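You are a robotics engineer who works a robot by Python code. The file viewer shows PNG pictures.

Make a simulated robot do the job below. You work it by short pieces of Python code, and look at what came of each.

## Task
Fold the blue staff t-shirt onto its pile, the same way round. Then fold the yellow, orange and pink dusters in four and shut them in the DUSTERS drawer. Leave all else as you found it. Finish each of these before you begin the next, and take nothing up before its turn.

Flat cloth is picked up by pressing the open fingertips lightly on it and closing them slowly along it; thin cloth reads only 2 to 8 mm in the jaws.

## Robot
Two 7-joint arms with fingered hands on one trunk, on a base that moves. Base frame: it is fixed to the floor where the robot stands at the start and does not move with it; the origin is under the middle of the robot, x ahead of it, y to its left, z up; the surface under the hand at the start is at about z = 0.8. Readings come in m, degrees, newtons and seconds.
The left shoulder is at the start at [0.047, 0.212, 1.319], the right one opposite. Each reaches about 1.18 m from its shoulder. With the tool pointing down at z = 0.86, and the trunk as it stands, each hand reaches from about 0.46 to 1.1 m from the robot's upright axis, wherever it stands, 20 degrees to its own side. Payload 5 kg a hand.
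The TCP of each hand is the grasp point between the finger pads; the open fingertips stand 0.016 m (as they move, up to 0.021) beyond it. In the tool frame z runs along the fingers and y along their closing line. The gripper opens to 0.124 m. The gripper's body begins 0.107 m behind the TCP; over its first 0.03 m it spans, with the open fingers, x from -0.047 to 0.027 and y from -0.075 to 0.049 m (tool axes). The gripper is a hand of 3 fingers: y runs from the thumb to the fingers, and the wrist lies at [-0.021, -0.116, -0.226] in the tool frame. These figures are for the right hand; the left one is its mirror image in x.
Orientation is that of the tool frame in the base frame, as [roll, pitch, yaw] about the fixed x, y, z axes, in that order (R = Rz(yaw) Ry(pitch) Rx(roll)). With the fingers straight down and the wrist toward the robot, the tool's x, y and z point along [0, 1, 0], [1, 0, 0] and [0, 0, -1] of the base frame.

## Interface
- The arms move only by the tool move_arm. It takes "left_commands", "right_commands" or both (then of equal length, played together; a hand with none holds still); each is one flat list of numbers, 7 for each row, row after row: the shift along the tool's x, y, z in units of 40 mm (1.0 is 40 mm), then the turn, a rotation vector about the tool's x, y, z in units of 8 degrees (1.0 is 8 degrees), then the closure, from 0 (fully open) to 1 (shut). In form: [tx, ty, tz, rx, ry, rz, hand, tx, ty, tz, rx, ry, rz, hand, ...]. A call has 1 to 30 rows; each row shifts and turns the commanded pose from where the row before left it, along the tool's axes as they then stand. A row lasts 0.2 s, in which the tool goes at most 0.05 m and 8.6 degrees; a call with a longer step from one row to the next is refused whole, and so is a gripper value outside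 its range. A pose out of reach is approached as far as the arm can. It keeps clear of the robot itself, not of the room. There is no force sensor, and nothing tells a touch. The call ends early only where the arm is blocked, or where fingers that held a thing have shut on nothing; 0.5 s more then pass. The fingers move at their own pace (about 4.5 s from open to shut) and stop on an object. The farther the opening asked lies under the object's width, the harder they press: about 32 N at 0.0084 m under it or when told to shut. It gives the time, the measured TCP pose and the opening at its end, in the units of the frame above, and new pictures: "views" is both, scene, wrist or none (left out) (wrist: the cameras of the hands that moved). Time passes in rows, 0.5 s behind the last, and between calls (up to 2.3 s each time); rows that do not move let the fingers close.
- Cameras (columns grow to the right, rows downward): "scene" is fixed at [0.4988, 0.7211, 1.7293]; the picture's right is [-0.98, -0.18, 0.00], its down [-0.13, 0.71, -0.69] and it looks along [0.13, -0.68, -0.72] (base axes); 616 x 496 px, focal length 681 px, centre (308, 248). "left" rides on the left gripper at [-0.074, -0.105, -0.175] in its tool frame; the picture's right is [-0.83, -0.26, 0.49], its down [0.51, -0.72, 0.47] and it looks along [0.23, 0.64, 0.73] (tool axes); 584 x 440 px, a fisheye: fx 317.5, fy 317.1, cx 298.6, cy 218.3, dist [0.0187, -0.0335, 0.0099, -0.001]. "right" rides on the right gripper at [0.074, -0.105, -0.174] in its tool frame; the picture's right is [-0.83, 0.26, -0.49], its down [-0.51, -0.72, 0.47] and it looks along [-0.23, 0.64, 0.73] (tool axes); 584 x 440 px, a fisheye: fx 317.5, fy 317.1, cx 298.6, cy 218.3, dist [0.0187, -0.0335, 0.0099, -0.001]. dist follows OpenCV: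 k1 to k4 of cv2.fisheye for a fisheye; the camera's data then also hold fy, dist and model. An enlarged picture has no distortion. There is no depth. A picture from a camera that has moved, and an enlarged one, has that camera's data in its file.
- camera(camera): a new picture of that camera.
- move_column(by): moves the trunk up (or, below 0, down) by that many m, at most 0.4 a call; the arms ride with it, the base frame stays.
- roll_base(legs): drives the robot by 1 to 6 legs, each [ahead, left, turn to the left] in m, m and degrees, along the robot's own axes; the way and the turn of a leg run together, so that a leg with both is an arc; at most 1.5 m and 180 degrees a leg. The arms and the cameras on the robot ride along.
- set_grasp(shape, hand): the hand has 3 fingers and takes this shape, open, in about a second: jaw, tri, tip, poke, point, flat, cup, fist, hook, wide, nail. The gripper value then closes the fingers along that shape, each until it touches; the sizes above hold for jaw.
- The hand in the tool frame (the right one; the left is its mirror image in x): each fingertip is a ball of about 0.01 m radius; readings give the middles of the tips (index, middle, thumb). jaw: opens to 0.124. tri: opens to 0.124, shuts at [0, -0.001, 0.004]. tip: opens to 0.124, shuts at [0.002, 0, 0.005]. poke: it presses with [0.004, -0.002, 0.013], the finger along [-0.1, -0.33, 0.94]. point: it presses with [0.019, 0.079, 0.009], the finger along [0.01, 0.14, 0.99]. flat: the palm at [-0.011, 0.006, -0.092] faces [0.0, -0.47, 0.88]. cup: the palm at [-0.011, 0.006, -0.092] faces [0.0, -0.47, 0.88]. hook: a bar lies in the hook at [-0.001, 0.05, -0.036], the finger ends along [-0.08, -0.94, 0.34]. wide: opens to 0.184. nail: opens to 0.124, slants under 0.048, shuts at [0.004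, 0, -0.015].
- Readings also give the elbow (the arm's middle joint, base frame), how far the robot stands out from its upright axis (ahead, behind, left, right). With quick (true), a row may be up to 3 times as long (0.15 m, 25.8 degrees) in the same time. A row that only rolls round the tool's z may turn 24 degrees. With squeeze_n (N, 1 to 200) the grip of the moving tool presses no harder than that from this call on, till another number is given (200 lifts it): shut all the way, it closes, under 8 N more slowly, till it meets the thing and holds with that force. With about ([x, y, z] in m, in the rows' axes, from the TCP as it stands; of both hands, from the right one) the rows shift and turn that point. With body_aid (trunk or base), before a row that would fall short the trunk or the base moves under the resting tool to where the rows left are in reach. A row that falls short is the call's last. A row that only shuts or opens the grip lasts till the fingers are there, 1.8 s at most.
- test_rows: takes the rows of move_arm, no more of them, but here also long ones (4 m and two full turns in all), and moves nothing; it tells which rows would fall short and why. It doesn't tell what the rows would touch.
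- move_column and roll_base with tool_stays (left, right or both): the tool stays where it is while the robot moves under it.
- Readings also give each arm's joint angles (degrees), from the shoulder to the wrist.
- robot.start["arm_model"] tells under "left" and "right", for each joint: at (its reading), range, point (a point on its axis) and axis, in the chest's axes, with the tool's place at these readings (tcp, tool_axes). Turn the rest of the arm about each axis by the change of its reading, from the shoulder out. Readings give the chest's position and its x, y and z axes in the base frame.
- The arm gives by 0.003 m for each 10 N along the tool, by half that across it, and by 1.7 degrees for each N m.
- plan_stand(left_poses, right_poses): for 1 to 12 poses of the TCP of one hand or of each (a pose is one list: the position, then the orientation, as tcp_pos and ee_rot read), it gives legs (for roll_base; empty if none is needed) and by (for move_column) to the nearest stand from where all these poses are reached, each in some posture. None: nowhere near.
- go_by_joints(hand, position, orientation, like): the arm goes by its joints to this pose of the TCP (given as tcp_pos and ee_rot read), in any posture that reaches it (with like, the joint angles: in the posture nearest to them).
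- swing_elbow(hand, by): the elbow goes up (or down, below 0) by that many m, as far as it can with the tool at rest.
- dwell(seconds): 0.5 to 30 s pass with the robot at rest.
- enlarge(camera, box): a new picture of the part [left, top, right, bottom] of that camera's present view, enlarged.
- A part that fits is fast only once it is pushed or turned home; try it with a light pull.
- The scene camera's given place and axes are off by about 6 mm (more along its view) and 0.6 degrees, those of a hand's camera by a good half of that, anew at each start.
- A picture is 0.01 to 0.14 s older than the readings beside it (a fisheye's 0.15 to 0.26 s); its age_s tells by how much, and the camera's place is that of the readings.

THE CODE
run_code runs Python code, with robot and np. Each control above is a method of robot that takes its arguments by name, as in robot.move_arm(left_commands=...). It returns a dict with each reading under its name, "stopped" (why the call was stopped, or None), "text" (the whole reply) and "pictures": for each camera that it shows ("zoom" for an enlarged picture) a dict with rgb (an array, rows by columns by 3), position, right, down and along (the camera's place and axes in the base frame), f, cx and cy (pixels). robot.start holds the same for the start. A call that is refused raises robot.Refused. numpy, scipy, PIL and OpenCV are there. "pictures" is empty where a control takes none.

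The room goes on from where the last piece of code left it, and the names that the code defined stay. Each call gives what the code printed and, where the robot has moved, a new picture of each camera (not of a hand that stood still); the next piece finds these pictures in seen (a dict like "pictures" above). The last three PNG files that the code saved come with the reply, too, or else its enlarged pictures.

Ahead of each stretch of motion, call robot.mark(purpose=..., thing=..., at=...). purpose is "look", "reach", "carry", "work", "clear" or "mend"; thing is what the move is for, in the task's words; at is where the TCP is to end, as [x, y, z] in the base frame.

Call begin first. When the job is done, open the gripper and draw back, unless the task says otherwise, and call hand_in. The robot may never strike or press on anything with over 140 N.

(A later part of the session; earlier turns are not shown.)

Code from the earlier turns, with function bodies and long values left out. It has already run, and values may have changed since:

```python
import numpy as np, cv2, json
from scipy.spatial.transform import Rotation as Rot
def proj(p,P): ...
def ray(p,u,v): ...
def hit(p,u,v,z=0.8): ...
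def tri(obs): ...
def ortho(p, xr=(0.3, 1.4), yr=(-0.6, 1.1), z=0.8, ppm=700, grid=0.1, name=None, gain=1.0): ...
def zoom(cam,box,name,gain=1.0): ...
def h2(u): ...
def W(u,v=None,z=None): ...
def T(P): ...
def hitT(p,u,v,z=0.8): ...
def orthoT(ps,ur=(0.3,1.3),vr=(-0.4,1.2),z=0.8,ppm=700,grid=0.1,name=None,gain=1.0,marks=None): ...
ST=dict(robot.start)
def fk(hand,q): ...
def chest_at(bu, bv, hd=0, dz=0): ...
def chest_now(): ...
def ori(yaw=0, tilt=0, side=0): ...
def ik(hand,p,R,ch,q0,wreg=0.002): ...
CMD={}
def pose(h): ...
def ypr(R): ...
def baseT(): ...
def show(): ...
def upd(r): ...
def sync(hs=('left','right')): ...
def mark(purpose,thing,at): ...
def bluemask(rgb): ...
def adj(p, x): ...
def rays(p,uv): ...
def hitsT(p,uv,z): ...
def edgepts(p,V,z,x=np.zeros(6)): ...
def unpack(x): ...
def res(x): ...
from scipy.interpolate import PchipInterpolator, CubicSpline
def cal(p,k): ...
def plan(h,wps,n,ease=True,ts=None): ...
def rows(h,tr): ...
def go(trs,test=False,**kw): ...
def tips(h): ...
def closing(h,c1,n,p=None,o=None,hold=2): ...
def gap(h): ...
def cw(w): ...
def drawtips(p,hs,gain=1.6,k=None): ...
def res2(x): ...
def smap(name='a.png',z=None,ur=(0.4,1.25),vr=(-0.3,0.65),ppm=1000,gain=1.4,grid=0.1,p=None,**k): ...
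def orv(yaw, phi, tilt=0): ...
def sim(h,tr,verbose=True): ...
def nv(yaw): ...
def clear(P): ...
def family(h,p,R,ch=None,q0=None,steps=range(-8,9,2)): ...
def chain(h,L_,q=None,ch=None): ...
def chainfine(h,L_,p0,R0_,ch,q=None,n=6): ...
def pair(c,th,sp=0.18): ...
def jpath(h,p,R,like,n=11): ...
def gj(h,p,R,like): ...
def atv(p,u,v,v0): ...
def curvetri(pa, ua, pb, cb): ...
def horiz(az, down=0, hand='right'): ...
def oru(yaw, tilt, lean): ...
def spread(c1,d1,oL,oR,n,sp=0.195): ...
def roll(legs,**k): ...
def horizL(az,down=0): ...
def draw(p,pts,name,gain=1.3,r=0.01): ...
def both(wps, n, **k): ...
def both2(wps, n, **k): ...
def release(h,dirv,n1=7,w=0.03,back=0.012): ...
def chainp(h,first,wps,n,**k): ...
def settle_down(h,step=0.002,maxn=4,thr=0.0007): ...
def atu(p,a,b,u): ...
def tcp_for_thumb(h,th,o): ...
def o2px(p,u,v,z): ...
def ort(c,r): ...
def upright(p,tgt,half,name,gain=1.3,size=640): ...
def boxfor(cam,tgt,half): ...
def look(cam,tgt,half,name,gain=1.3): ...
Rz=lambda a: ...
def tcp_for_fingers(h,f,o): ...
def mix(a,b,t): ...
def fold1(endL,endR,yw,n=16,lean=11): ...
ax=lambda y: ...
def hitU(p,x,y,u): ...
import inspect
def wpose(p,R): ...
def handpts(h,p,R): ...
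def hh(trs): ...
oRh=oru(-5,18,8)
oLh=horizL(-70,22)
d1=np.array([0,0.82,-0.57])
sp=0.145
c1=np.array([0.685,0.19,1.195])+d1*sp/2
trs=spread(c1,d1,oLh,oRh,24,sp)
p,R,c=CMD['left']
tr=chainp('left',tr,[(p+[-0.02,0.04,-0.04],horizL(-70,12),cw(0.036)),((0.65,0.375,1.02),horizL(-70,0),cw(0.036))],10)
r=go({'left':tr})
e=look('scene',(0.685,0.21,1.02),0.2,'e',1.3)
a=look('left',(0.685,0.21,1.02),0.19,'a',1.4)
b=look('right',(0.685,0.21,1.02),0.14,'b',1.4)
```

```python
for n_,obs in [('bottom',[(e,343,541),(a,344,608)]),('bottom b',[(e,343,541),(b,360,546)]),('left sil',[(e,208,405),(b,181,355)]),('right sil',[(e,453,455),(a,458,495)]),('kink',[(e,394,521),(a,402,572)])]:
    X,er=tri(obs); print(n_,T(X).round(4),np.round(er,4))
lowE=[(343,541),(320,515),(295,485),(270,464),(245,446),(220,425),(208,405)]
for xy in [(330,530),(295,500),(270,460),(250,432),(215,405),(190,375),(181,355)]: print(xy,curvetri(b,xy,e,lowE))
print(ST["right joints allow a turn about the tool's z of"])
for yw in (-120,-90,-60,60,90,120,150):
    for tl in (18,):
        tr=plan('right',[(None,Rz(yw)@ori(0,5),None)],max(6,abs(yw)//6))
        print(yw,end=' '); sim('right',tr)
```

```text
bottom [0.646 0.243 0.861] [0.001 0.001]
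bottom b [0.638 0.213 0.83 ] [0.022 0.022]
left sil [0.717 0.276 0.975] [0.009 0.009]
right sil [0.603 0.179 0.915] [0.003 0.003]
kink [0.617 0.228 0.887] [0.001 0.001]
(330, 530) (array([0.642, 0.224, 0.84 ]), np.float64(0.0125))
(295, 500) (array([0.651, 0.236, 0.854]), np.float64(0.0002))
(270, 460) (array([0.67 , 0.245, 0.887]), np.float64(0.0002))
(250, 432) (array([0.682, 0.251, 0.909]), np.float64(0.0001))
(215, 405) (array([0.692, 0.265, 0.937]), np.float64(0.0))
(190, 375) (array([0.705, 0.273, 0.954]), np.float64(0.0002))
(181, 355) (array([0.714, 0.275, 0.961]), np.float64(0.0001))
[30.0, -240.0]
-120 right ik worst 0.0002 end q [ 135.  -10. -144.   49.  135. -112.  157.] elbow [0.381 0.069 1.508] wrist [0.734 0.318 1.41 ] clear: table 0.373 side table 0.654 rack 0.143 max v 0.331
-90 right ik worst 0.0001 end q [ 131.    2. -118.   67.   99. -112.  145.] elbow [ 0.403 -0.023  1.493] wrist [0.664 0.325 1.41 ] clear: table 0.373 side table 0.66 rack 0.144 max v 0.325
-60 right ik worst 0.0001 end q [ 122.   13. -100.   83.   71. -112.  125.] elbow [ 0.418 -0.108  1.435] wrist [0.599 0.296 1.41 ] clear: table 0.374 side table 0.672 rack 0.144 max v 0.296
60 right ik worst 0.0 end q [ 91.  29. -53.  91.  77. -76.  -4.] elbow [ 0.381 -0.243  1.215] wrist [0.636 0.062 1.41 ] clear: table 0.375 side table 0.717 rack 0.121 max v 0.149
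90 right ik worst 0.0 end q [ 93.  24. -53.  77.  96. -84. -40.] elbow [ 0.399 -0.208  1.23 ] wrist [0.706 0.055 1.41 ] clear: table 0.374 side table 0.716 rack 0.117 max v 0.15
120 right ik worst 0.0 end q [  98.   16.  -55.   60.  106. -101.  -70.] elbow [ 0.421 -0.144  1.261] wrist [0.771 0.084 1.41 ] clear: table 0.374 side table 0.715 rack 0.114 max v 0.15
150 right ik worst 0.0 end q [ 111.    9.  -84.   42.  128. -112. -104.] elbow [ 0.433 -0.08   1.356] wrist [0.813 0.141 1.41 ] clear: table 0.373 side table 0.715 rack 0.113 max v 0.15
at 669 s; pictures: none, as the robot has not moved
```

```python
def turnpath(th,Pe,tl=0,ln=6,n=26):
    wps=[]
    for f in (0.33,0.66,1.0):
        g=min(1,f*1.5)
        wps.append((CMD['right'][0]+(np.array(Pe)-CMD['right'][0])*min(1,f*1.25),Rz(th*f)@oru(-5,18+(tl-18)*g,8+(ln-8)*g),None))
    return plan('right',wps,n,ts=[0.33,0.66,1.0])
for th,Pe,tl in [(150,(0.62,0.27,1.21),2),(170,(0.62,0.27,1.21),0),(170,(0.60,0.27,1.21),-10)]:
    tr=turnpath(th,Pe,tl,n=30); print(th,Pe,tl); r=go({'right':tr},test=True)
```

```text
150 (0.62, 0.27, 1.21) 2
right ik worst 0.0 end q [ 105.    6.  -67.   55.  115. -112.  -81.] elbow [ 0.434 -0.056  1.311] wrist [0.745 0.237 1.429] clear: table 0.373 side table 0.714 rack 0.127 max v 0.237
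right max step 0.006 6.6
every row is in reach
right fingertips at the last pose, as now bent (base frame): [[0.66, 0.087, 1.207], [0.677, 0.103, 1.204], [0.675, 0.087, 1.207]]
170 (0.62, 0.27, 1.21) 0
right ik worst 0.0 end q [ 118.    3.  -95.   51.  133. -112. -106.] elbow [ 0.427 -0.027  1.404] wrist [0.742 0.284 1.433] clear: table 0.373 side table 0.699 rack 0.127 max v 0.284
right max step 0.006 7.5
every row is in reach
right fingertips at the last pose, as now bent (base frame): [[0.661, 0.084, 1.207], [0.673, 0.105, 1.204], [0.676, 0.089, 1.208]]
170 (0.6, 0.27, 1.21) -10
right ik worst 0.0 end q [ 112.    7.  -80.   65.  115. -112.  -96.] elbow [ 0.433 -0.06   1.365] wrist [0.682 0.296 1.449] clear: table 0.374 side table 0.709 rack 0.127 max v 0.296
right max step 0.007 7.7
every row is in reach
right fingertips at the last pose, as now bent (base frame): [[0.643, 0.089, 1.206], [0.654, 0.109, 1.203], [0.657, 0.094, 1.209]]
at 670 s; pictures: scene
```

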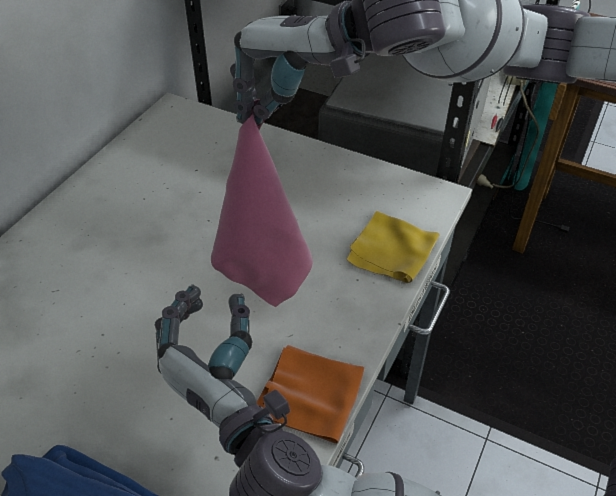

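```python
P0=CMD['right'][0]; Pe=np.array([0.615,0.31,1.225]); th=150
tR=plan('right',[((0.64,0.275,1.215),Rz(th*0.3)@oru(-5,11,7),None),((0.62,0.305,1.223),Rz(th*0.65)@oru(-5,4,6),None),(Pe,Rz(th)@oru(-5,2,6),None)],30,ts=[0.33,0.66,1])
tL=plan('left',[((0.59,0.47,1.01),horizL(-70,-2),None)],14)
r=go({'right':tR,'left':tL},test=True); print(hh({'right':tR,'left':tL}).min())
if 'short' not in r['text']:
    mark('work','pink duster',Pe)
    r=go({'right':tR,'left':tL}); show(); print(gap('right'))
    e=look('scene',Pe-[0,0,0.18],0.2,'e',1.3)
    a=look('left',Pe-[0,0,0.18],0.19,'a',1.4)
    b=look('right',Pe-[0,0,0.18],0.14,'b',1.4)
```

```text
right ik worst 0.0 end q [ 106.    2.  -66.   52.  114. -112.  -80.] elbow [ 0.433 -0.019  1.323] wrist [0.74  0.277 1.444] clear: table 0.373 side table 0.712 rack 0.137 max v 0.277
left ik worst 0.0001 end q [ 21.  17.  17. 102.  92. -50.  25.] elbow [-0.008  0.521  0.872] wrist [0.404 0.641 0.981] clear: table 0.184 side table 0.093 rack 0.85 max v 0.641
right max step 0.01 7.0
left max step 0.01 0.2
every row is in reach
left fingertips at the last pose, as now bent (base frame): [[0.724, 0.287, 1.022], [0.723, 0.286, 0.997], [0.667, 0.284, 1.013]]
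right fingertips at the last pose, as now bent (base frame): [[0.666, 0.127, 1.222], [0.684, 0.143, 1.219], [0.681, 0.127, 1.222]]
0.213
t 677.1 stopped None base [-0.097  0.159  1.6  ] chest z 1.3296
left: T[0.5889, 0.4707, 1.0121] ori[ 19.7  -0.  -92. ] w=0.0354 elbow[-0.007  0.522  0.871] q=[20.9, 16.9, 17.3, 102.0, 91.8, -50.5, 24.9] dev(mm)[-1.1  0.7  2.1] [-0.   0.  -0.3]
right: T[0.6135, 0.3106, 1.2264] ori[145.1   1.3   6.1] w=0.0 elbow[ 0.433 -0.03   1.358] q=[111.3, 3.3, -77.5, 51.8, 124.3, -107.2, -82.6] dev(mm)[-1.5  0.6  1.4] [-0.2 -0.1  0.2]
[0.016 0.018]
at 677 s; pictures: scene, right, left, e.png, a.png, b.png
```

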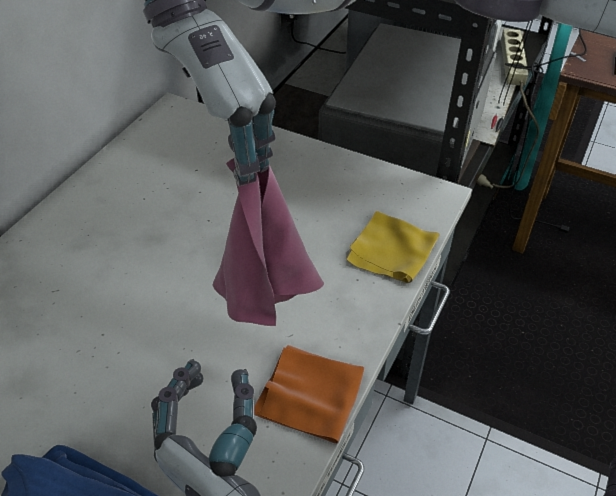

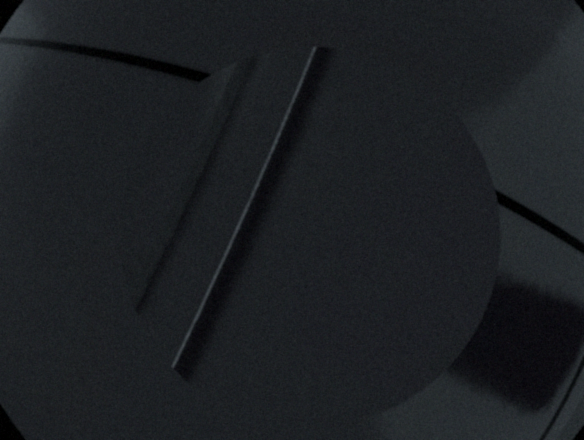

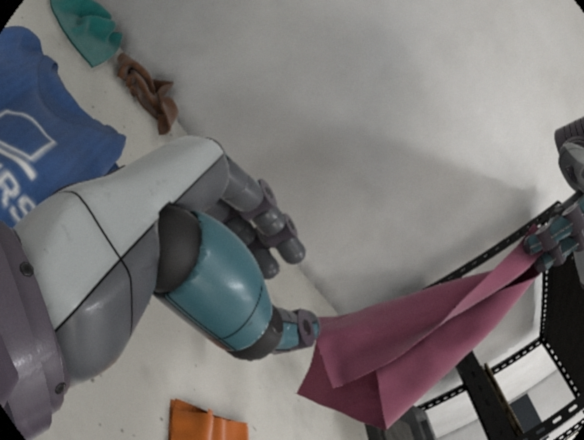

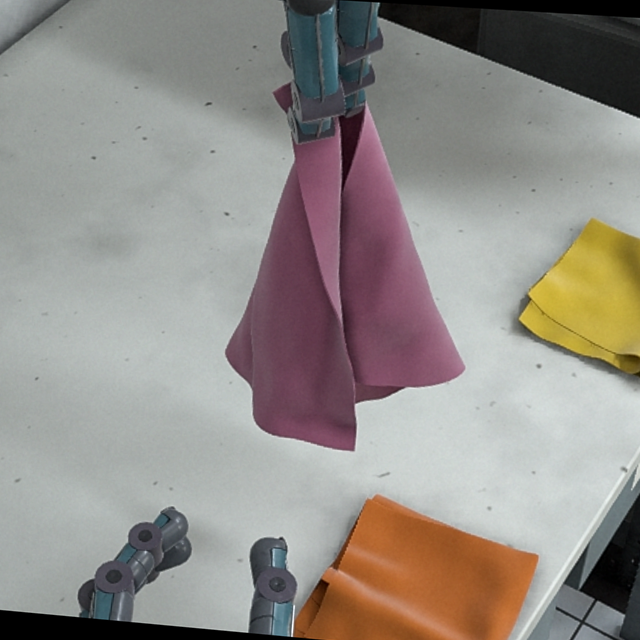

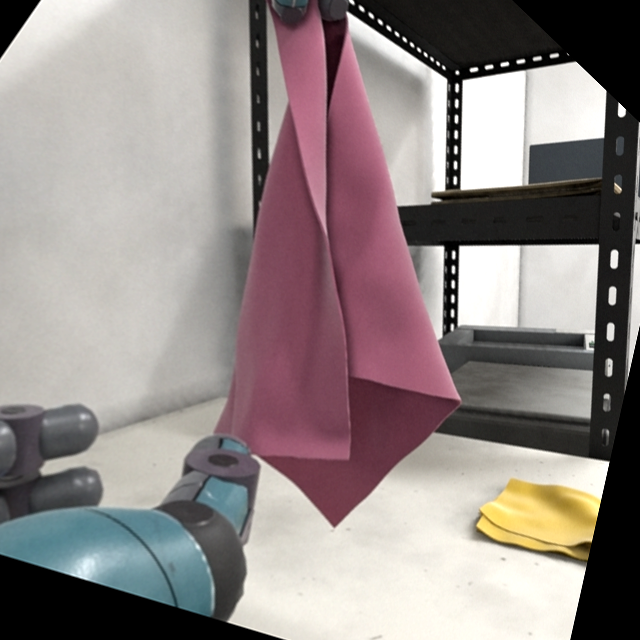

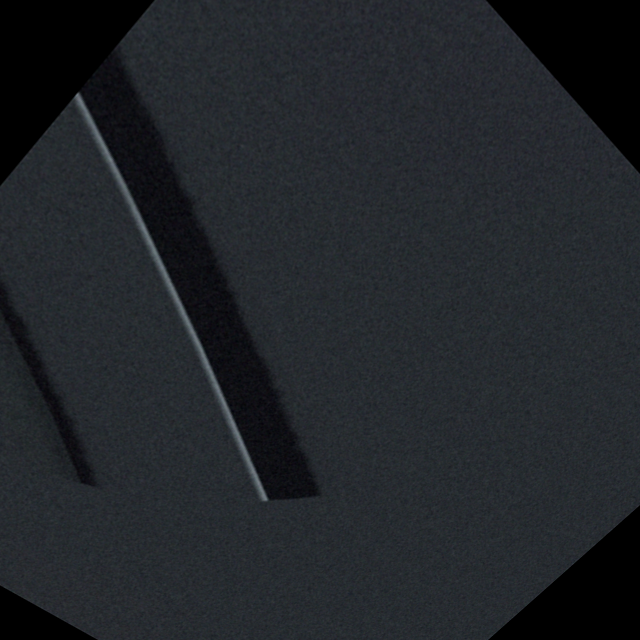

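```python
X,er=tri([(e,355,450),(a,349,460)]); PC=T(X); print(PC,er,np.linalg.norm(PC-pose('right')[0]))
e=look('scene',PC+[0.015,0,0.03],0.08,'e',1.5)
a=look('left',PC+[0.015,0,0.03],0.08,'a',1.5)
print(T(np.array(a['position'])))
```

```text
[0.573 0.342 0.977] [np.float64(0.0037353617145048546), np.float64(0.003735361714504942)] 0.25484044969781294
[0.43  0.603 1.085]
at 677 s; pictures: e.png, a.png
```

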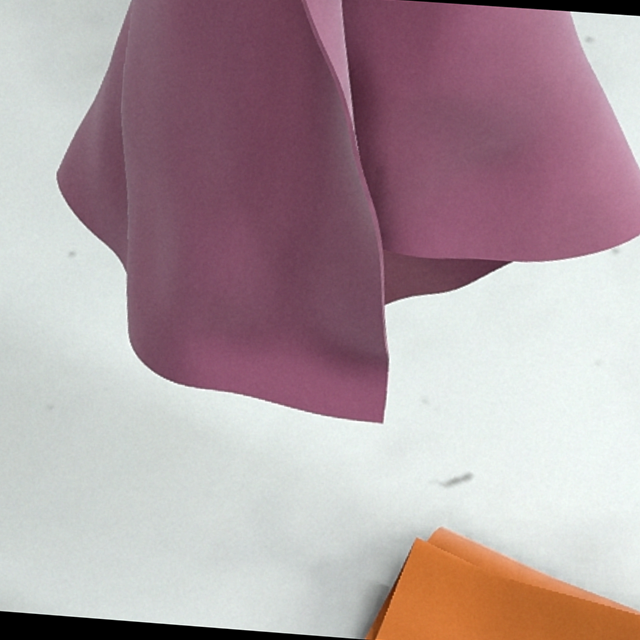

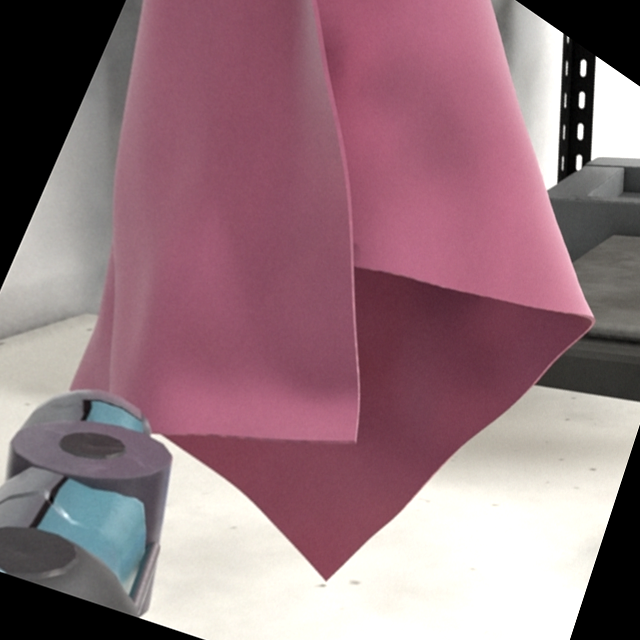

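```python
X,er=tri([(e,383,422),(a,357,442)]); PC=T(X); print('C',PC.round(4),er)
# bottom edge: intersect with sphere-ish constraint not needed; use both views
botE=[(383,422),(330,416),(280,404),(230,391),(180,384),(150,370),(130,340),(127,280)]
for xy in [(330,441),(290,440),(250,438),(200,436),(160,434)]: print('bot',xy,curvetri(a,xy,e,botE))
hemE=[(383,422),(389,360),(384,310),(383,250),(372,195),(356,145),(346,100),(325,50),(303,0)]
for xy in [(359,380),(355,300),(353,230),(346,160),(333,90)]: print('hem',xy,curvetri(a,xy,e,hemE))
oE=[(385,248),(430,256),(500,261),(560,258),(620,245),(639,233)]
for xy in [(357,268),(420,281),(480,297),(540,310),(590,318)]: print('O',xy,curvetri(a,xy,e,oE))
def oX(yaw,phi,lean): return Rot.from_euler('x',lean,degrees=True).as_matrix()@orv(yaw,phi)
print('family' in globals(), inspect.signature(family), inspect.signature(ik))
def ikp(h,p,R,q=None):
    q,e_,er,P=ik(h,np.array(p),R,chest_now(),q if q is not None else ST[h+'_joint angles']); print(h,np.round(p,3),'err',round(e_,4),round(er,3),'q',np.round(q),'elbow',P[3].round(2),'wrist',P[5].round(2),'clear',np.round(clear(P),2)); return q
q=np.array([60,20,-55,110,10,-90,60.])
for p,o in [((0.49,0.075,1.11),oX(65,35,5)),((0.49,0.135,0.995),oX(50,35,10)),((0.49,0.23,0.925),oX(35,35,12)),((0.49,0.095,0.834),oX(22,33,12))]: q=ikp('right',p,o,q)
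q=np.array([60,20,-30,100,30,-80,20.])
for p,o in [((0.71,0.075,1.11),oX(-80,-12,0)),((0.71,0.135,0.995),oX(-78,-12,10)),((0.71,0.23,0.925),oX(-78,-12,14)),((0.71,0.095,0.834),oX(-75,-10,25))]: q=ikp('left',p,o,q)
```

```text
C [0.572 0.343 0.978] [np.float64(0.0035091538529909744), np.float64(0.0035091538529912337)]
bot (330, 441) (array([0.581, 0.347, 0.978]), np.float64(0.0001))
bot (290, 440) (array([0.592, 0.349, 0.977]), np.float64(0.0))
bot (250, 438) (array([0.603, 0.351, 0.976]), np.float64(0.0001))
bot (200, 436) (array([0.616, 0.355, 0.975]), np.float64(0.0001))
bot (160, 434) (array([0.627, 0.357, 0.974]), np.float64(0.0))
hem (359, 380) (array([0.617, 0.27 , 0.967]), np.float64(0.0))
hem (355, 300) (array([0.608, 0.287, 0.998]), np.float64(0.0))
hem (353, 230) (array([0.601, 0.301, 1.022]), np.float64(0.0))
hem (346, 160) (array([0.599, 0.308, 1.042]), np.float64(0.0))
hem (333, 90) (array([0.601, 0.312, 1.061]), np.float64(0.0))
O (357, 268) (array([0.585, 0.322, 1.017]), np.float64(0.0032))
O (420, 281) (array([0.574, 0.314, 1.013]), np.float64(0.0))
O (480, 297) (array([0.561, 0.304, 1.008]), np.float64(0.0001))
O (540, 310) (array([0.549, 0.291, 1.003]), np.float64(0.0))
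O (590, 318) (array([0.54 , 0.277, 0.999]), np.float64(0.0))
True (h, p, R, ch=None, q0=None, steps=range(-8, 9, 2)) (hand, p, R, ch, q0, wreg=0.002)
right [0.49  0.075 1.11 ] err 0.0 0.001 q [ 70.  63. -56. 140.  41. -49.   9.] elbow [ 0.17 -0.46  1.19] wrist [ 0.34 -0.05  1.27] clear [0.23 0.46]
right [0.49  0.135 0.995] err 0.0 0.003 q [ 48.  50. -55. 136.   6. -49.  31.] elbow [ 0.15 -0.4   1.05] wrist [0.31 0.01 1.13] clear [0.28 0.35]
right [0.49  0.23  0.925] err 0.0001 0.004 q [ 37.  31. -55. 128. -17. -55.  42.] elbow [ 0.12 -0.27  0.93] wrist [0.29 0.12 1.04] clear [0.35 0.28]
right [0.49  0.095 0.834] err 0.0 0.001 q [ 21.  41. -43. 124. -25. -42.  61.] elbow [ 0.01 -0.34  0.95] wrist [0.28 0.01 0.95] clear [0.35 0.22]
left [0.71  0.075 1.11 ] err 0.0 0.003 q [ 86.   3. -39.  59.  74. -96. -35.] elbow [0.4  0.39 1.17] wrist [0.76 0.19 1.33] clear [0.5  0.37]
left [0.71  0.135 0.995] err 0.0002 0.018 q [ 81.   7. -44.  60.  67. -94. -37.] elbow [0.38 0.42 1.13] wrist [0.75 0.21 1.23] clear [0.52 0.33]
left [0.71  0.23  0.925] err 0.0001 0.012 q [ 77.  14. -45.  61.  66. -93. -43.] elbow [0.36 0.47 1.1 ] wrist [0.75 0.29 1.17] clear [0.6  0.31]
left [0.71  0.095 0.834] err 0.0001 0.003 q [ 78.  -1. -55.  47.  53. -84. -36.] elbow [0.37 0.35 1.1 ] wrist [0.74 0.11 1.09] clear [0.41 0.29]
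at 677 s; pictures: none, as the robot has not moved
```

```python
oL=horizL(-32,-4); zL=oL[:,2]
Pe=np.array([0.615,0.31,1.225])
tR=plan('right',[(Pe,Rz(120)@oru(-5,2,6),None)],10)
Pg=np.array([0.613,0.350,1.001])
tL=plan('left',[(Pg-zL*0.075,oL,cw(0.031))],13)
r=go({'right':tR,'left':tL},test=True); print(hh({'right':tR,'left':tL}).min())
if 'short' not in r['text']:
    mark('reach','pink duster',Pg)
    r=go({'right':tR,'left':tL}); show(); print(gap('right'))
    e=look('scene',Pg,0.08,'e',1.5)
    a=look('left',Pg,0.08,'a',1.5)
    b=look('right',Pg,0.08,'b',1.5)
```

```text
right ik worst 0.0 end q [110.  13. -78.  67. 122. -86. -55.] elbow [ 0.43  -0.114  1.349] wrist [0.707 0.219 1.444] clear: table 0.549 side table 0.714 rack 0.199 max v 0.273
left ik worst 0.0 end q [  8. -17.  16. 122.  43. -24.  38.] elbow [-0.097  0.235  0.865] wrist [0.299 0.41  0.959] clear: table 0.185 side table 0.095 rack 0.729 max v 0.632
right max step 0.0 3.8
left max step 0.009 3.8
every row is in reach
left fingertips at the last pose, as now bent (base frame): [[0.658, 0.239, 1.008], [0.659, 0.237, 0.983], [0.616, 0.202, 0.999]]
right fingertips at the last pose, as now bent (base frame): [[0.666, 0.13, 1.222], [0.691, 0.139, 1.218], [0.681, 0.126, 1.222]]
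0.207
t 681.8 stopped None base [-0.097  0.159  1.6  ] chest z 1.329
left: T[0.5481, 0.3903, 0.9983] ori[ 57.9  -0.2 -94.1] w=0.0308 elbow[-0.054  0.681  0.957] q=[15.4, 42.4, -29.4, 122.2, 124.5, 45.0, -0.5] dev(mm)[-1.5  0.6  2.5] [-0.2  0.  -0.1]
right: T[0.6137, 0.3102, 1.2261] ori[114.7   1.2   5.6] w=0.0 elbow[ 0.431 -0.115  1.348] q=[110.3, 13.5, -77.2, 67.4, 121.6, -86.3, -54.4] dev(mm)[-1.3  0.2  1.1] [-0.1 -0.5 -0.1]
[0.016 0.018]
at 682 s; pictures: scene, right, left, e.png, a.png, b.png
```

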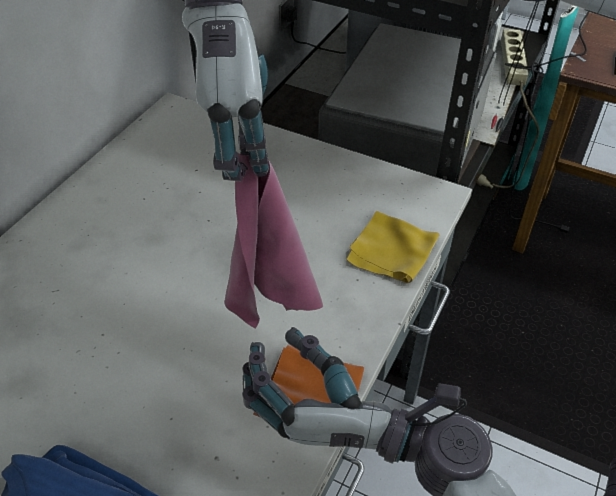

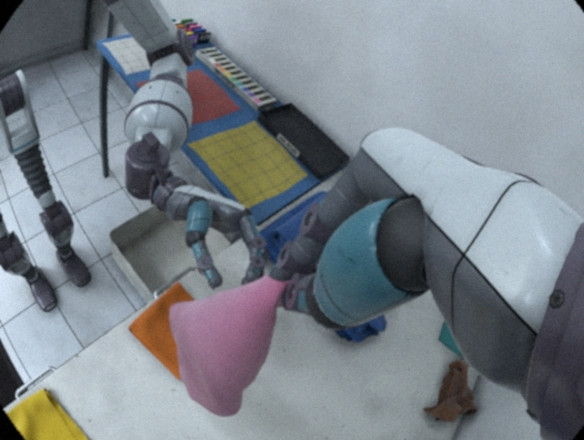

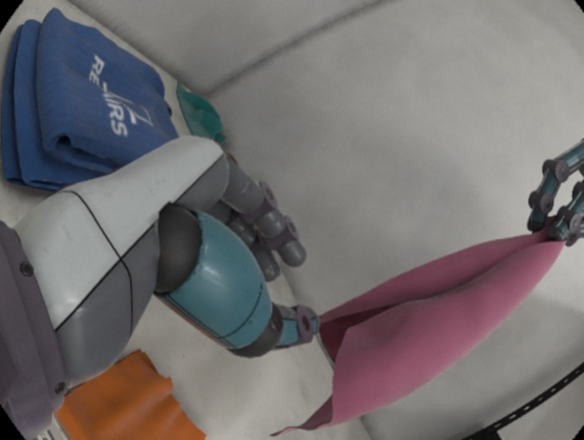

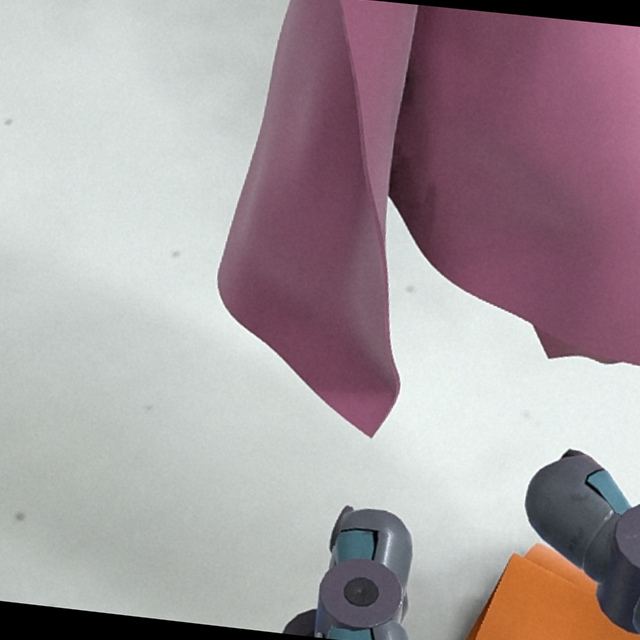

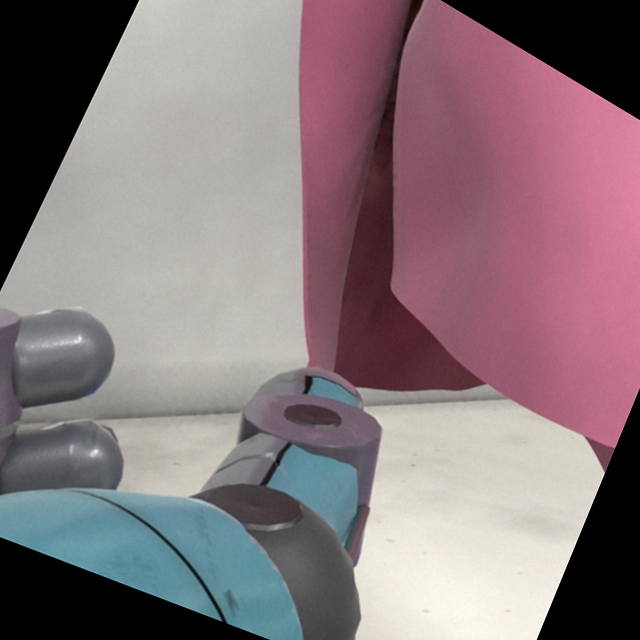

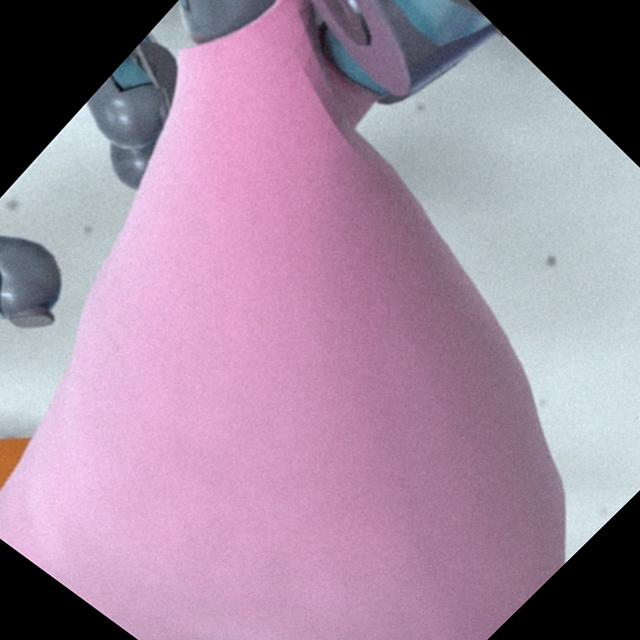

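```python
hemE=[(371,437),(386,412),(399,385),(392,345),(387,310),(385,260),(380,215),(368,160),(358,100),(348,40),(341,0)]
for xy in [(337,365),(341,325),(346,285),(353,245),(362,200),(378,130)]: print('hem',xy,curvetri(a,xy,e,hemE))
print('corner on r=0.255:',[ (z,hitT(e,371,437,z).round(4),np.linalg.norm(hitT(e,371,437,z)-pose('right')[0]).round(4)) for z in (0.975,0.98,0.985)])
for xy in [(330,405),(290,367),(250,333),(222,295)]: print('bot',hitT(e,*xy,0.977).round(4))
oE=[(392,198),(412,235),(440,272),(490,300),(535,322),(590,345),(639,364)]
for xy in [(392,290),(430,335),(480,380),(540,412),(590,436),(635,452)]: print('O',xy,curvetri(a,xy,e,oE))
print(np.round(tips('left'),4))
print(robot.start['arm_model']['left'])
```

```text
hem (337, 365) (array([0.59 , 0.35 , 0.996]), np.float64(0.0))
hem (341, 325) (array([0.592, 0.349, 1.004]), np.float64(0.0))
hem (346, 285) (array([0.595, 0.347, 1.013]), np.float64(0.0))
hem (353, 245) (array([0.597, 0.345, 1.022]), np.float64(0.0001))
hem (362, 200) (array([0.6  , 0.342, 1.032]), np.float64(0.0))
hem (378, 130) (array([0.607, 0.337, 1.048]), np.float64(0.0001))
corner on r=0.255: [(0.975, array([0.593, 0.357, 0.975]), np.float64(0.2562)), (0.98, array([0.591, 0.36 , 0.98 ]), np.float64(0.2521)), (0.985, array([0.589, 0.363, 0.985]), np.float64(0.2481))]
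bot [0.606 0.355 0.977]
bot [0.622 0.351 0.977]
bot [0.636 0.348 0.977]
bot [0.65  0.342 0.977]
O (392, 290) (array([0.59 , 0.334, 1.015]), np.float64(0.0037))
O (430, 335) (array([0.596, 0.324, 1.002]), np.float64(0.0028))
O (480, 380) (array([0.603, 0.311, 0.987]), np.float64(0.0006))
O (540, 412) (array([0.636, 0.282, 0.966]), np.float64(0.0))
O (590, 436) (array([0.544, 0.308, 0.991]), np.float64(0.001))
O (635, 452) (array([0.546, 0.3  , 0.985]), np.float64(0.004))
[[0.565 0.409 1.007]
 [0.567 0.408 0.983]
 [0.537 0.366 0.999]]
{'at': [36.89, 26.47, -9.96, 114.4, 21.32, -89.7, 19.42], 'range': [[-66.0, 170.0], [-23.0, 147.0], [-147.0, 147.0], [2.0, 144.0], [-164.0, 164.0], [-115.0, 115.0], [-172.0, 172.0]], 'point': [[0.02, 0.1279, 0.0], [0.02, 0.2117, 0.0], [0.0971, 0.2757, -0.1028], [0.307, 0.4194, -0.3235], [0.4129, 0.3857, -0.2291], [0.5743, 0.2881, 0.0045], [0.6197, 0.2879, -0.0265]], 'axis': [[0.0, -1.0, 0.0], [0.7998, 0.0, 0.6002], [-0.5373, -0.4458, 0.716], [0.1252, -0.8817, -0.455], [-0.5375, 0.3251, -0.778], [-0.1865, -0.9457, -0.2663], [-0.8252, 0.0036, 0.5649]], 'slides': [False, False, False, False, False, False, False], 'tcp': [0.756, 0.2655, -0.1721], 'tool_axes': [[-0.0014, 1.0, -0.0085], [0.9477, 0.004, 0.319], [0.3191, -0.0076, -0.9477]]}
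at 682 s; pictures: none, as the robot has not moved
```

```python
Pg=np.array([0.6145,0.344,0.9985])
tL=plan('left',[(Pg-zL*0.04+[0,0,0],None,None),(Pg,None,None)],9)
r=go({'left':tL},test=True)
if 'short' not in r['text']:
    r=go({'left':tL}); show(); print(np.round(tips('left'),4))
    e=look('scene',Pg,0.06,'e',1.5)
    a=look('left',Pg,0.06,'a',1.5)
```

```text
left ik worst 0.0002 end q [ 25.  35. -34. 115. 127.  45.  -6.] elbow [0.012 0.632 0.927] wrist [0.364 0.364 0.962] clear: table 0.179 side table 0.127 rack 0.68 max v 0.675
left max step 0.011 0.0
every row is in reach
left fingertips at the last pose, as now bent (base frame): [[0.706, 0.176, 1.01], [0.707, 0.174, 0.986], [0.667, 0.142, 1.002]]
t 684.2 stopped None base [-0.097  0.159  1.6  ] chest z 1.33
left: T[0.6133, 0.3448, 1.0014] ori[ 57.8  -0.3 -94.1] w=0.0308 elbow[0.012 0.636 0.93 ] q=[25.2, 35.7, -34.2, 115.4, 127.6, 45.2, -6.0] dev(mm)[-1.2  0.8  2.9] [-0.3  0.1 -0.2]
right: T[0.6139, 0.3105, 1.226] ori[114.8   1.1   5.6] w=0.0 elbow[ 0.429 -0.115  1.349] q=[110.1, 13.5, -77.2, 67.3, 121.6, -86.2, -54.5] dev(mm)[-1.1  0.5  1. ] [-0.2 -0.5 -0. ]
[[0.63  0.364 1.01 ]
 [0.632 0.363 0.986]
 [0.603 0.321 1.002]]
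at 685 s; pictures: scene, left, e.png, a.png
```

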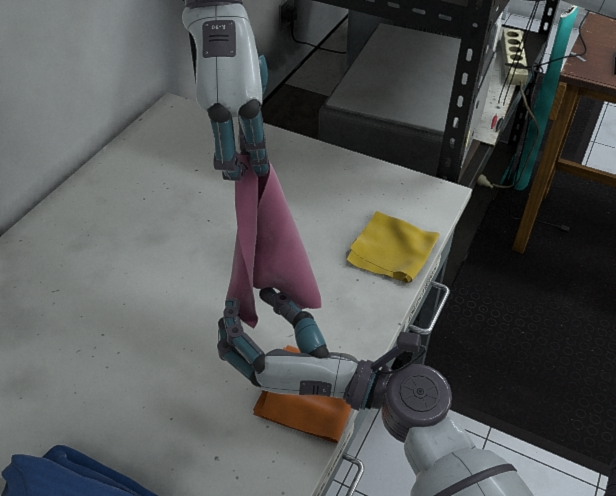

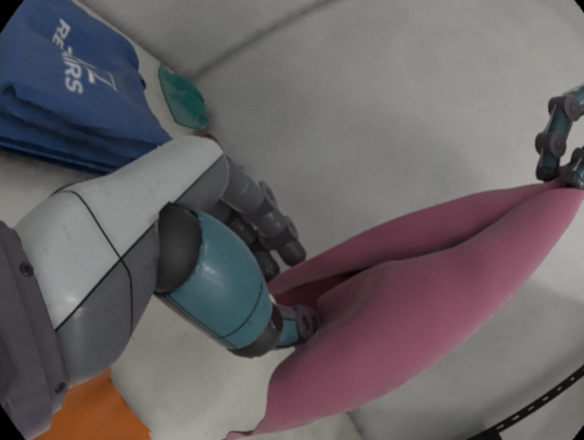

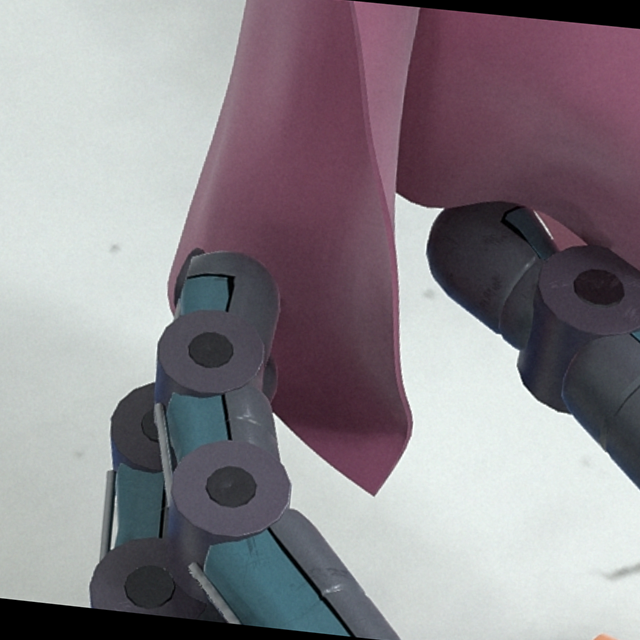

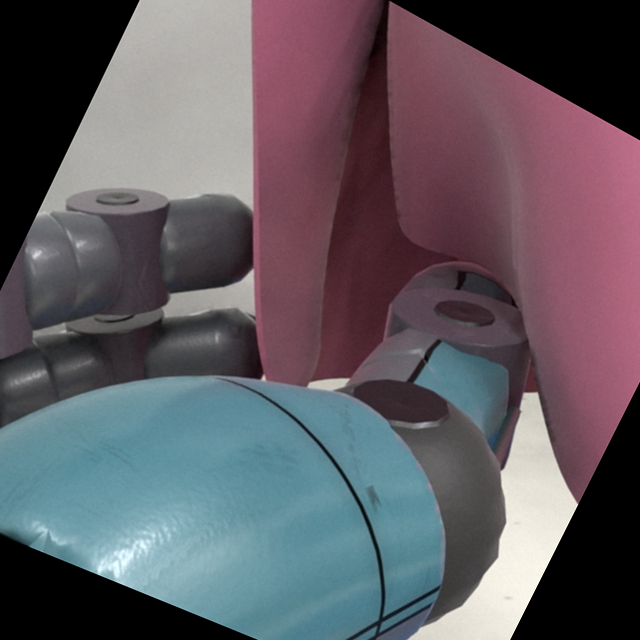

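```python
mark('work','pink duster',Pg)
tL=closing('left',1.0,6,p=Pg+oL[:,1]*0.007+[0,0,-0.001],hold=3)
r=go({'left':tL}); show(); print(gap('left'),gap('right'))
e=look('scene',Pg,0.06,'e',1.5)
a=look('left',Pg,0.06,'a',1.5)
```

```text
t 687.5 stopped None base [-0.097  0.159  1.6  ] chest z 1.3299
left: T[0.6165, 0.3508, 0.9994] ori[ 57.8  -0.3 -94.1] w=0.0 elbow[0.013 0.638 0.932] q=[25.3, 36.0, -33.8, 114.8, 127.6, 44.6, -5.4] dev(mm)[-1.7  0.9  1.9] [-0.3  0.1 -0.2]
right: T[0.6136, 0.3107, 1.226] ori[114.8   1.2   5.6] w=0.0 elbow[ 0.429 -0.115  1.349] q=[110.1, 13.5, -77.2, 67.3, 121.6, -86.2, -54.5] dev(mm)[-1.4  0.7  1. ] [-0.1 -0.5 -0. ]
[0.018 0.019] [0.016 0.018]
at 688 s; pictures: scene, left, e.png, a.png
```

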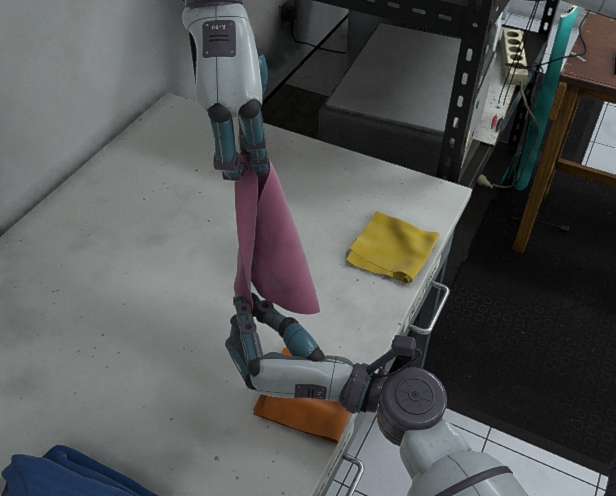

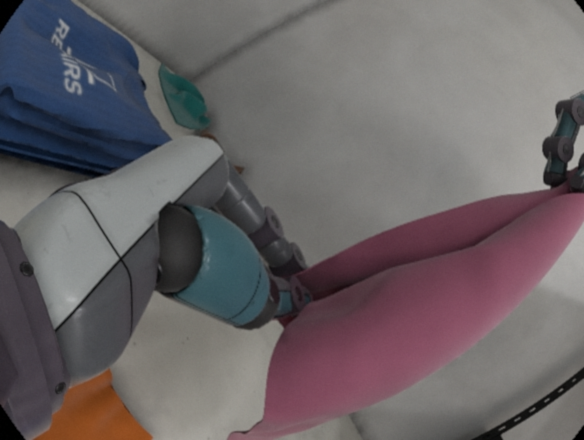

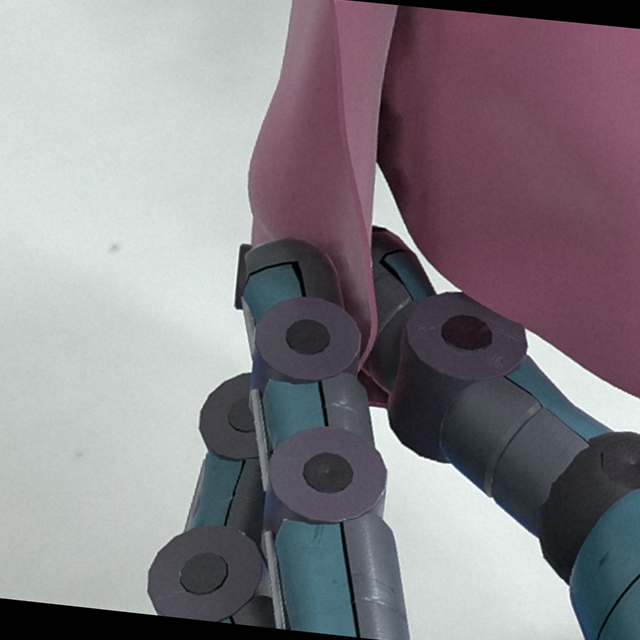

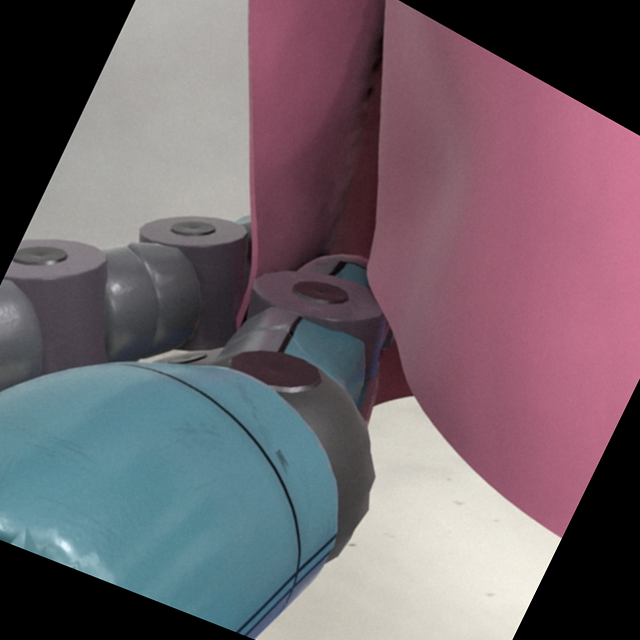

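```python
from scipy.spatial.transform import Slerp
def pairpath(wps,ts,n):
    # wps: (centre, dir right->left, span, oL, oR)
    a_,b_=CMD['left'][0],CMD['right'][0]; s0=np.linalg.norm(a_-b_)
    wp=[((a_+b_)/2,(a_-b_)/s0,s0,CMD['left'][1],CMD['right'][1])]+list(wps); ts=np.r_[0,ts]
    x=np.arange(1,n+1)/n; x=np.clip(0.5*x+0.5*(0.5-0.5*np.cos(np.pi*x)),0,1)
    C=PchipInterpolator(ts,np.array([w[0] for w in wp],float))(x); D=PchipInterpolator(ts,np.array([np.array(w[1])/np.linalg.norm(w[1]) for w in wp]))(x); D/=np.linalg.norm(D,axis=1)[:,None]
    S=PchipInterpolator(ts,[w[2] for w in wp])(x); out={}
    for h,s,k in(('left',1,3),('right',-1,4)):
        RR=Slerp(ts,Rot.from_matrix(np.array([w[k] for w in wp])))(x).as_matrix()
        out[h]=[(C[i]+s*D[i]*S[i]/2,RR[i],CMD[h][2]) for i in range(n)]
    return out
wps=[((0.615,0.31,1.12),(0.1,0.72,-0.68),0.21,horizL(-72,22),oX(110,10,16)),
     ((0.605,0.23,1.12),(0.55,0.8,-0.22),0.205,Rz(-35)@oru(-5,8,-32),oX(92,22,14)),
     ((0.60,0.085,1.11),(1,0,0),0.214,oX(-78,-14,0),oX(65,35,5))]
trs=pairpath(wps,[0.33,0.66,1],30)
print(hh(trs)); r=go(trs,test=True)
```

```text
[0.185 0.183 0.181 0.179 0.177 0.175 0.173 0.171 0.169 0.167 0.166 0.165 0.164 0.163 0.162 0.162 0.161 0.161 0.161 0.161 0.162 0.162 0.163 0.164 0.165 0.166 0.167 0.168
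 0.169 0.17 ]
left ik worst 0.0 end q [ 118.   14. -109.   60.  140.  -63.  -43.] elbow [0.407 0.465 1.391] wrist [0.758 0.203 1.33 ] clear: table 0.182 side table 0.143 rack 0.508 max v 0.812
right ik worst 0.0002 end q [ 84.  64. -73. 139.  36. -46.  18.] elbow [ 0.192 -0.46   1.236] wrist [ 0.339 -0.043  1.267] clear: table 0.478 side table 0.742 rack 0.104 max v 0.21
left max step 0.024 7.9
right max step 0.017 3.2
every row is in reach
left fingertips at the last pose, as now bent (base frame): [[0.691, -0.117, 1.109], [0.717, -0.111, 1.107], [0.7, -0.103, 1.109]]
right fingertips at the last pose, as now bent (base frame): [[0.497, -0.046, 1.103], [0.514, -0.061, 1.116], [0.498, -0.061, 1.109]]
at 688 s; pictures: scene
```

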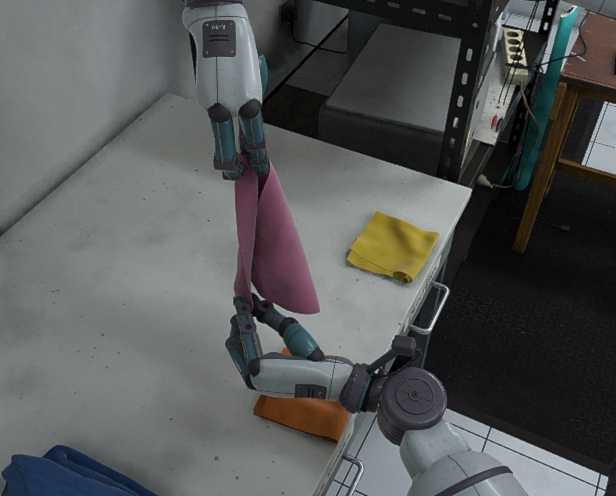

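```python
def clr(h,tr):
    out=sim(h,tr,verbose=False); return np.round([clear(P)[0] for P in out],2), out
for wps in [[((0.585,0.35,1.12),(0.1,0.72,-0.68),0.21,horizL(-72,22),oX(105,16,8)),
     ((0.57,0.29,1.12),(0.55,0.8,-0.22),0.205,Rz(-35)@oru(-5,8,-32),oX(85,30,6)),
     ((0.595,0.085,1.11),(1,0,0),0.214,oX(-78,-14,0),oX(62,36,4))],
    [((0.575,0.36,1.12),(0.1,0.72,-0.68),0.21,horizL(-72,22),oX(100,22,4)),
     ((0.565,0.30,1.12),(0.6,0.77,-0.22),0.205,Rz(-38)@oru(-5,8,-32),oX(80,34,3)),
     ((0.595,0.085,1.11),(1,0,0),0.214,oX(-78,-14,0),oX(60,36,4))]]:
    trs=pairpath(wps,[0.32,0.62,1],30)
    c_,out=clr('right',trs['right']); print(c_); print(out[::3,3].round(2).tolist())
print(hh(trs).min()); r=go(trs,test=True)
```

```text
[0.19 0.18 0.17 0.16 0.15 0.13 0.12 0.12 0.11 0.11 0.11 0.11 0.11 0.12 0.13 0.13 0.14 0.15 0.16 0.17 0.18 0.19 0.2  0.2  0.21 0.22 0.22 0.23 0.23 0.23]
[[0.43, -0.12, 1.35], [0.42, -0.16, 1.34], [0.41, -0.21, 1.33], [0.39, -0.25, 1.32], [0.37, -0.3, 1.32], [0.34, -0.34, 1.31], [0.31, -0.38, 1.29], [0.27, -0.41, 1.27], [0.24, -0.44, 1.26], [0.21, -0.45, 1.25]]
[0.19 0.18 0.17 0.15 0.14 0.13 0.12 0.12 0.11 0.11 0.11 0.11 0.11 0.12 0.13 0.13 0.14 0.15 0.16 0.17 0.18 0.19 0.2  0.2  0.21 0.22 0.22 0.23 0.23 0.23]
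[[0.43, -0.12, 1.35], [0.42, -0.16, 1.34], [0.41, -0.21, 1.34], [0.39, -0.25, 1.35], [0.37, -0.29, 1.34], [0.35, -0.33, 1.32], [0.32, -0.36, 1.29], [0.28, -0.4, 1.27], [0.25, -0.43, 1.26], [0.21, -0.45, 1.26]]
0.161
left ik worst 0.0 end q [ 114.   15. -101.   61.  132.  -65.  -39.] elbow [0.407 0.477 1.365] wrist [0.753 0.203 1.33 ] clear: table 0.184 side table 0.145 rack 0.508 max v 0.832
right ik worst 0.0016 end q [ 91.  64. -81. 141.  28. -47.  29.] elbow [ 0.197 -0.461  1.257] wrist [ 0.326 -0.037  1.261] clear: table 0.475 side table 0.715 rack 0.108 max v 0.215
left max step 0.029 9.1
right max step 0.017 3.9
every row is in reach
left fingertips at the last pose, as now bent (base frame): [[0.687, -0.115, 1.109], [0.712, -0.109, 1.106], [0.696, -0.101, 1.109]]
right fingertips at the last pose, as now bent (base frame): [[0.492, -0.045, 1.104], [0.508, -0.061, 1.116], [0.492, -0.06, 1.108]]
at 688 s; pictures: scene
```

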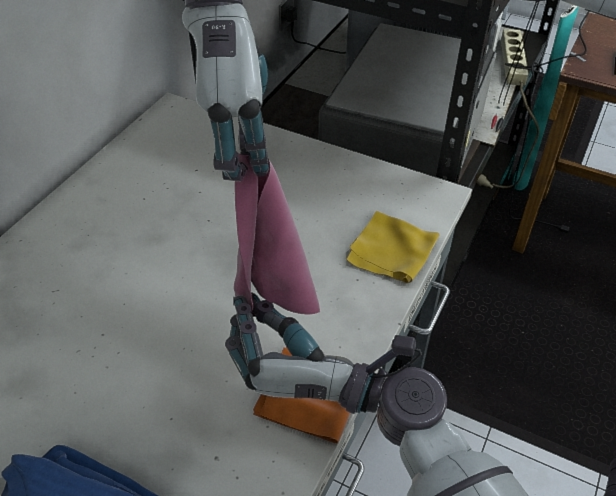

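```python
f=family('right',*CMD['right'][:2])
```

```text
at 688 s; pictures: none, as the robot has not moved
```

```python
for k,q,P in f[::3]: print(k,q.round(0),P[3].round(3),np.round(clear(P)[0],3))
def simq(h,tr,q):
    out=[];qs=[]
    for p,R,c in tr:
        q,e_,er,P=ik(h,p,R,chest_now(),q); out.append(P); qs.append(q)
    return np.array(out),np.array(qs)
wps=[((0.59,0.34,1.115),(0.1,0.72,-0.68),0.21,horizL(-70,22),oX(102,16,8)),
     ((0.575,0.27,1.115),(0.55,0.8,-0.22),0.205,Rz(-35)@oru(-5,8,-32),oX(82,30,6)),
     ((0.595,0.085,1.11),(1,0,0),0.214,oX(-78,-14,0),oX(62,36,4))]
trs=pairpath(wps,[0.33,0.66,1],30)
for zt in (1.27,1.22,1.17):
    k,q,P=min(f,key=lambda t:abs(t[2][3][2]-zt))
    out,qs=simq('right',trs['right'],q); print(zt,P[3].round(3),q.round(0),np.round([clear(P)[0] for P in out],2).min(),out[::5,3].round(2).tolist())
```

```text
-11 [ 132.   10. -118.   67.  161.  -72.  -74.] [ 0.398 -0.093  1.504] 0.229
-8 [ 127.   13. -107.   67.  150.  -74.  -68.] [ 0.41  -0.11   1.465] 0.209
-5 [121.  14. -96.  67. 139. -78. -62.] [ 0.42  -0.118  1.422] 0.198
-2 [114.  14. -85.  67. 129. -83. -57.] [ 0.427 -0.119  1.377] 0.195
1 [108.  13. -73.  67. 119. -89. -54.] [ 0.431 -0.11   1.332] 0.202
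4 [102.  10. -62.  67. 109. -95. -51.] [ 0.432 -0.092  1.289] 0.219
7 [  96.    7.  -50.   67.   99. -102.  -49.] [ 0.428 -0.066  1.249] 0.246
10 [  92.    2.  -39.   67.   88. -109.  -49.] [ 0.421 -0.031  1.215] 0.281
1.27 [ 0.431 -0.084  1.275] [100.   9. -58.  67. 105. -97. -50.] 0.13 [[0.43, -0.09, 1.27], [0.41, -0.16, 1.24], [0.38, -0.23, 1.2], [0.33, -0.31, 1.17], [0.27, -0.37, 1.14], [0.2, -0.42, 1.13]]
1.22 [ 0.424 -0.043  1.225] [  93.    4.  -43.   67.   92. -107.  -49.] 0.17 [[0.42, -0.05, 1.22], [0.41, -0.11, 1.17], [0.37, -0.17, 1.12], [0.32, -0.23, 1.07], [0.25, -0.29, 1.03], [0.18, -0.33, 1.01]]
1.17 [ 0.418 -0.018  1.205] [  90.    0.  -36.   67.   85. -111.  -49.] 0.21 [[0.42, -0.03, 1.2], [0.4, -0.07, 1.15], [0.37, -0.12, 1.09], [0.31, -0.18, 1.03], [0.24, -0.24, 0.98], [0.17, -0.27, 0.96]]
at 688 s; pictures: none, as the robot has not moved
```

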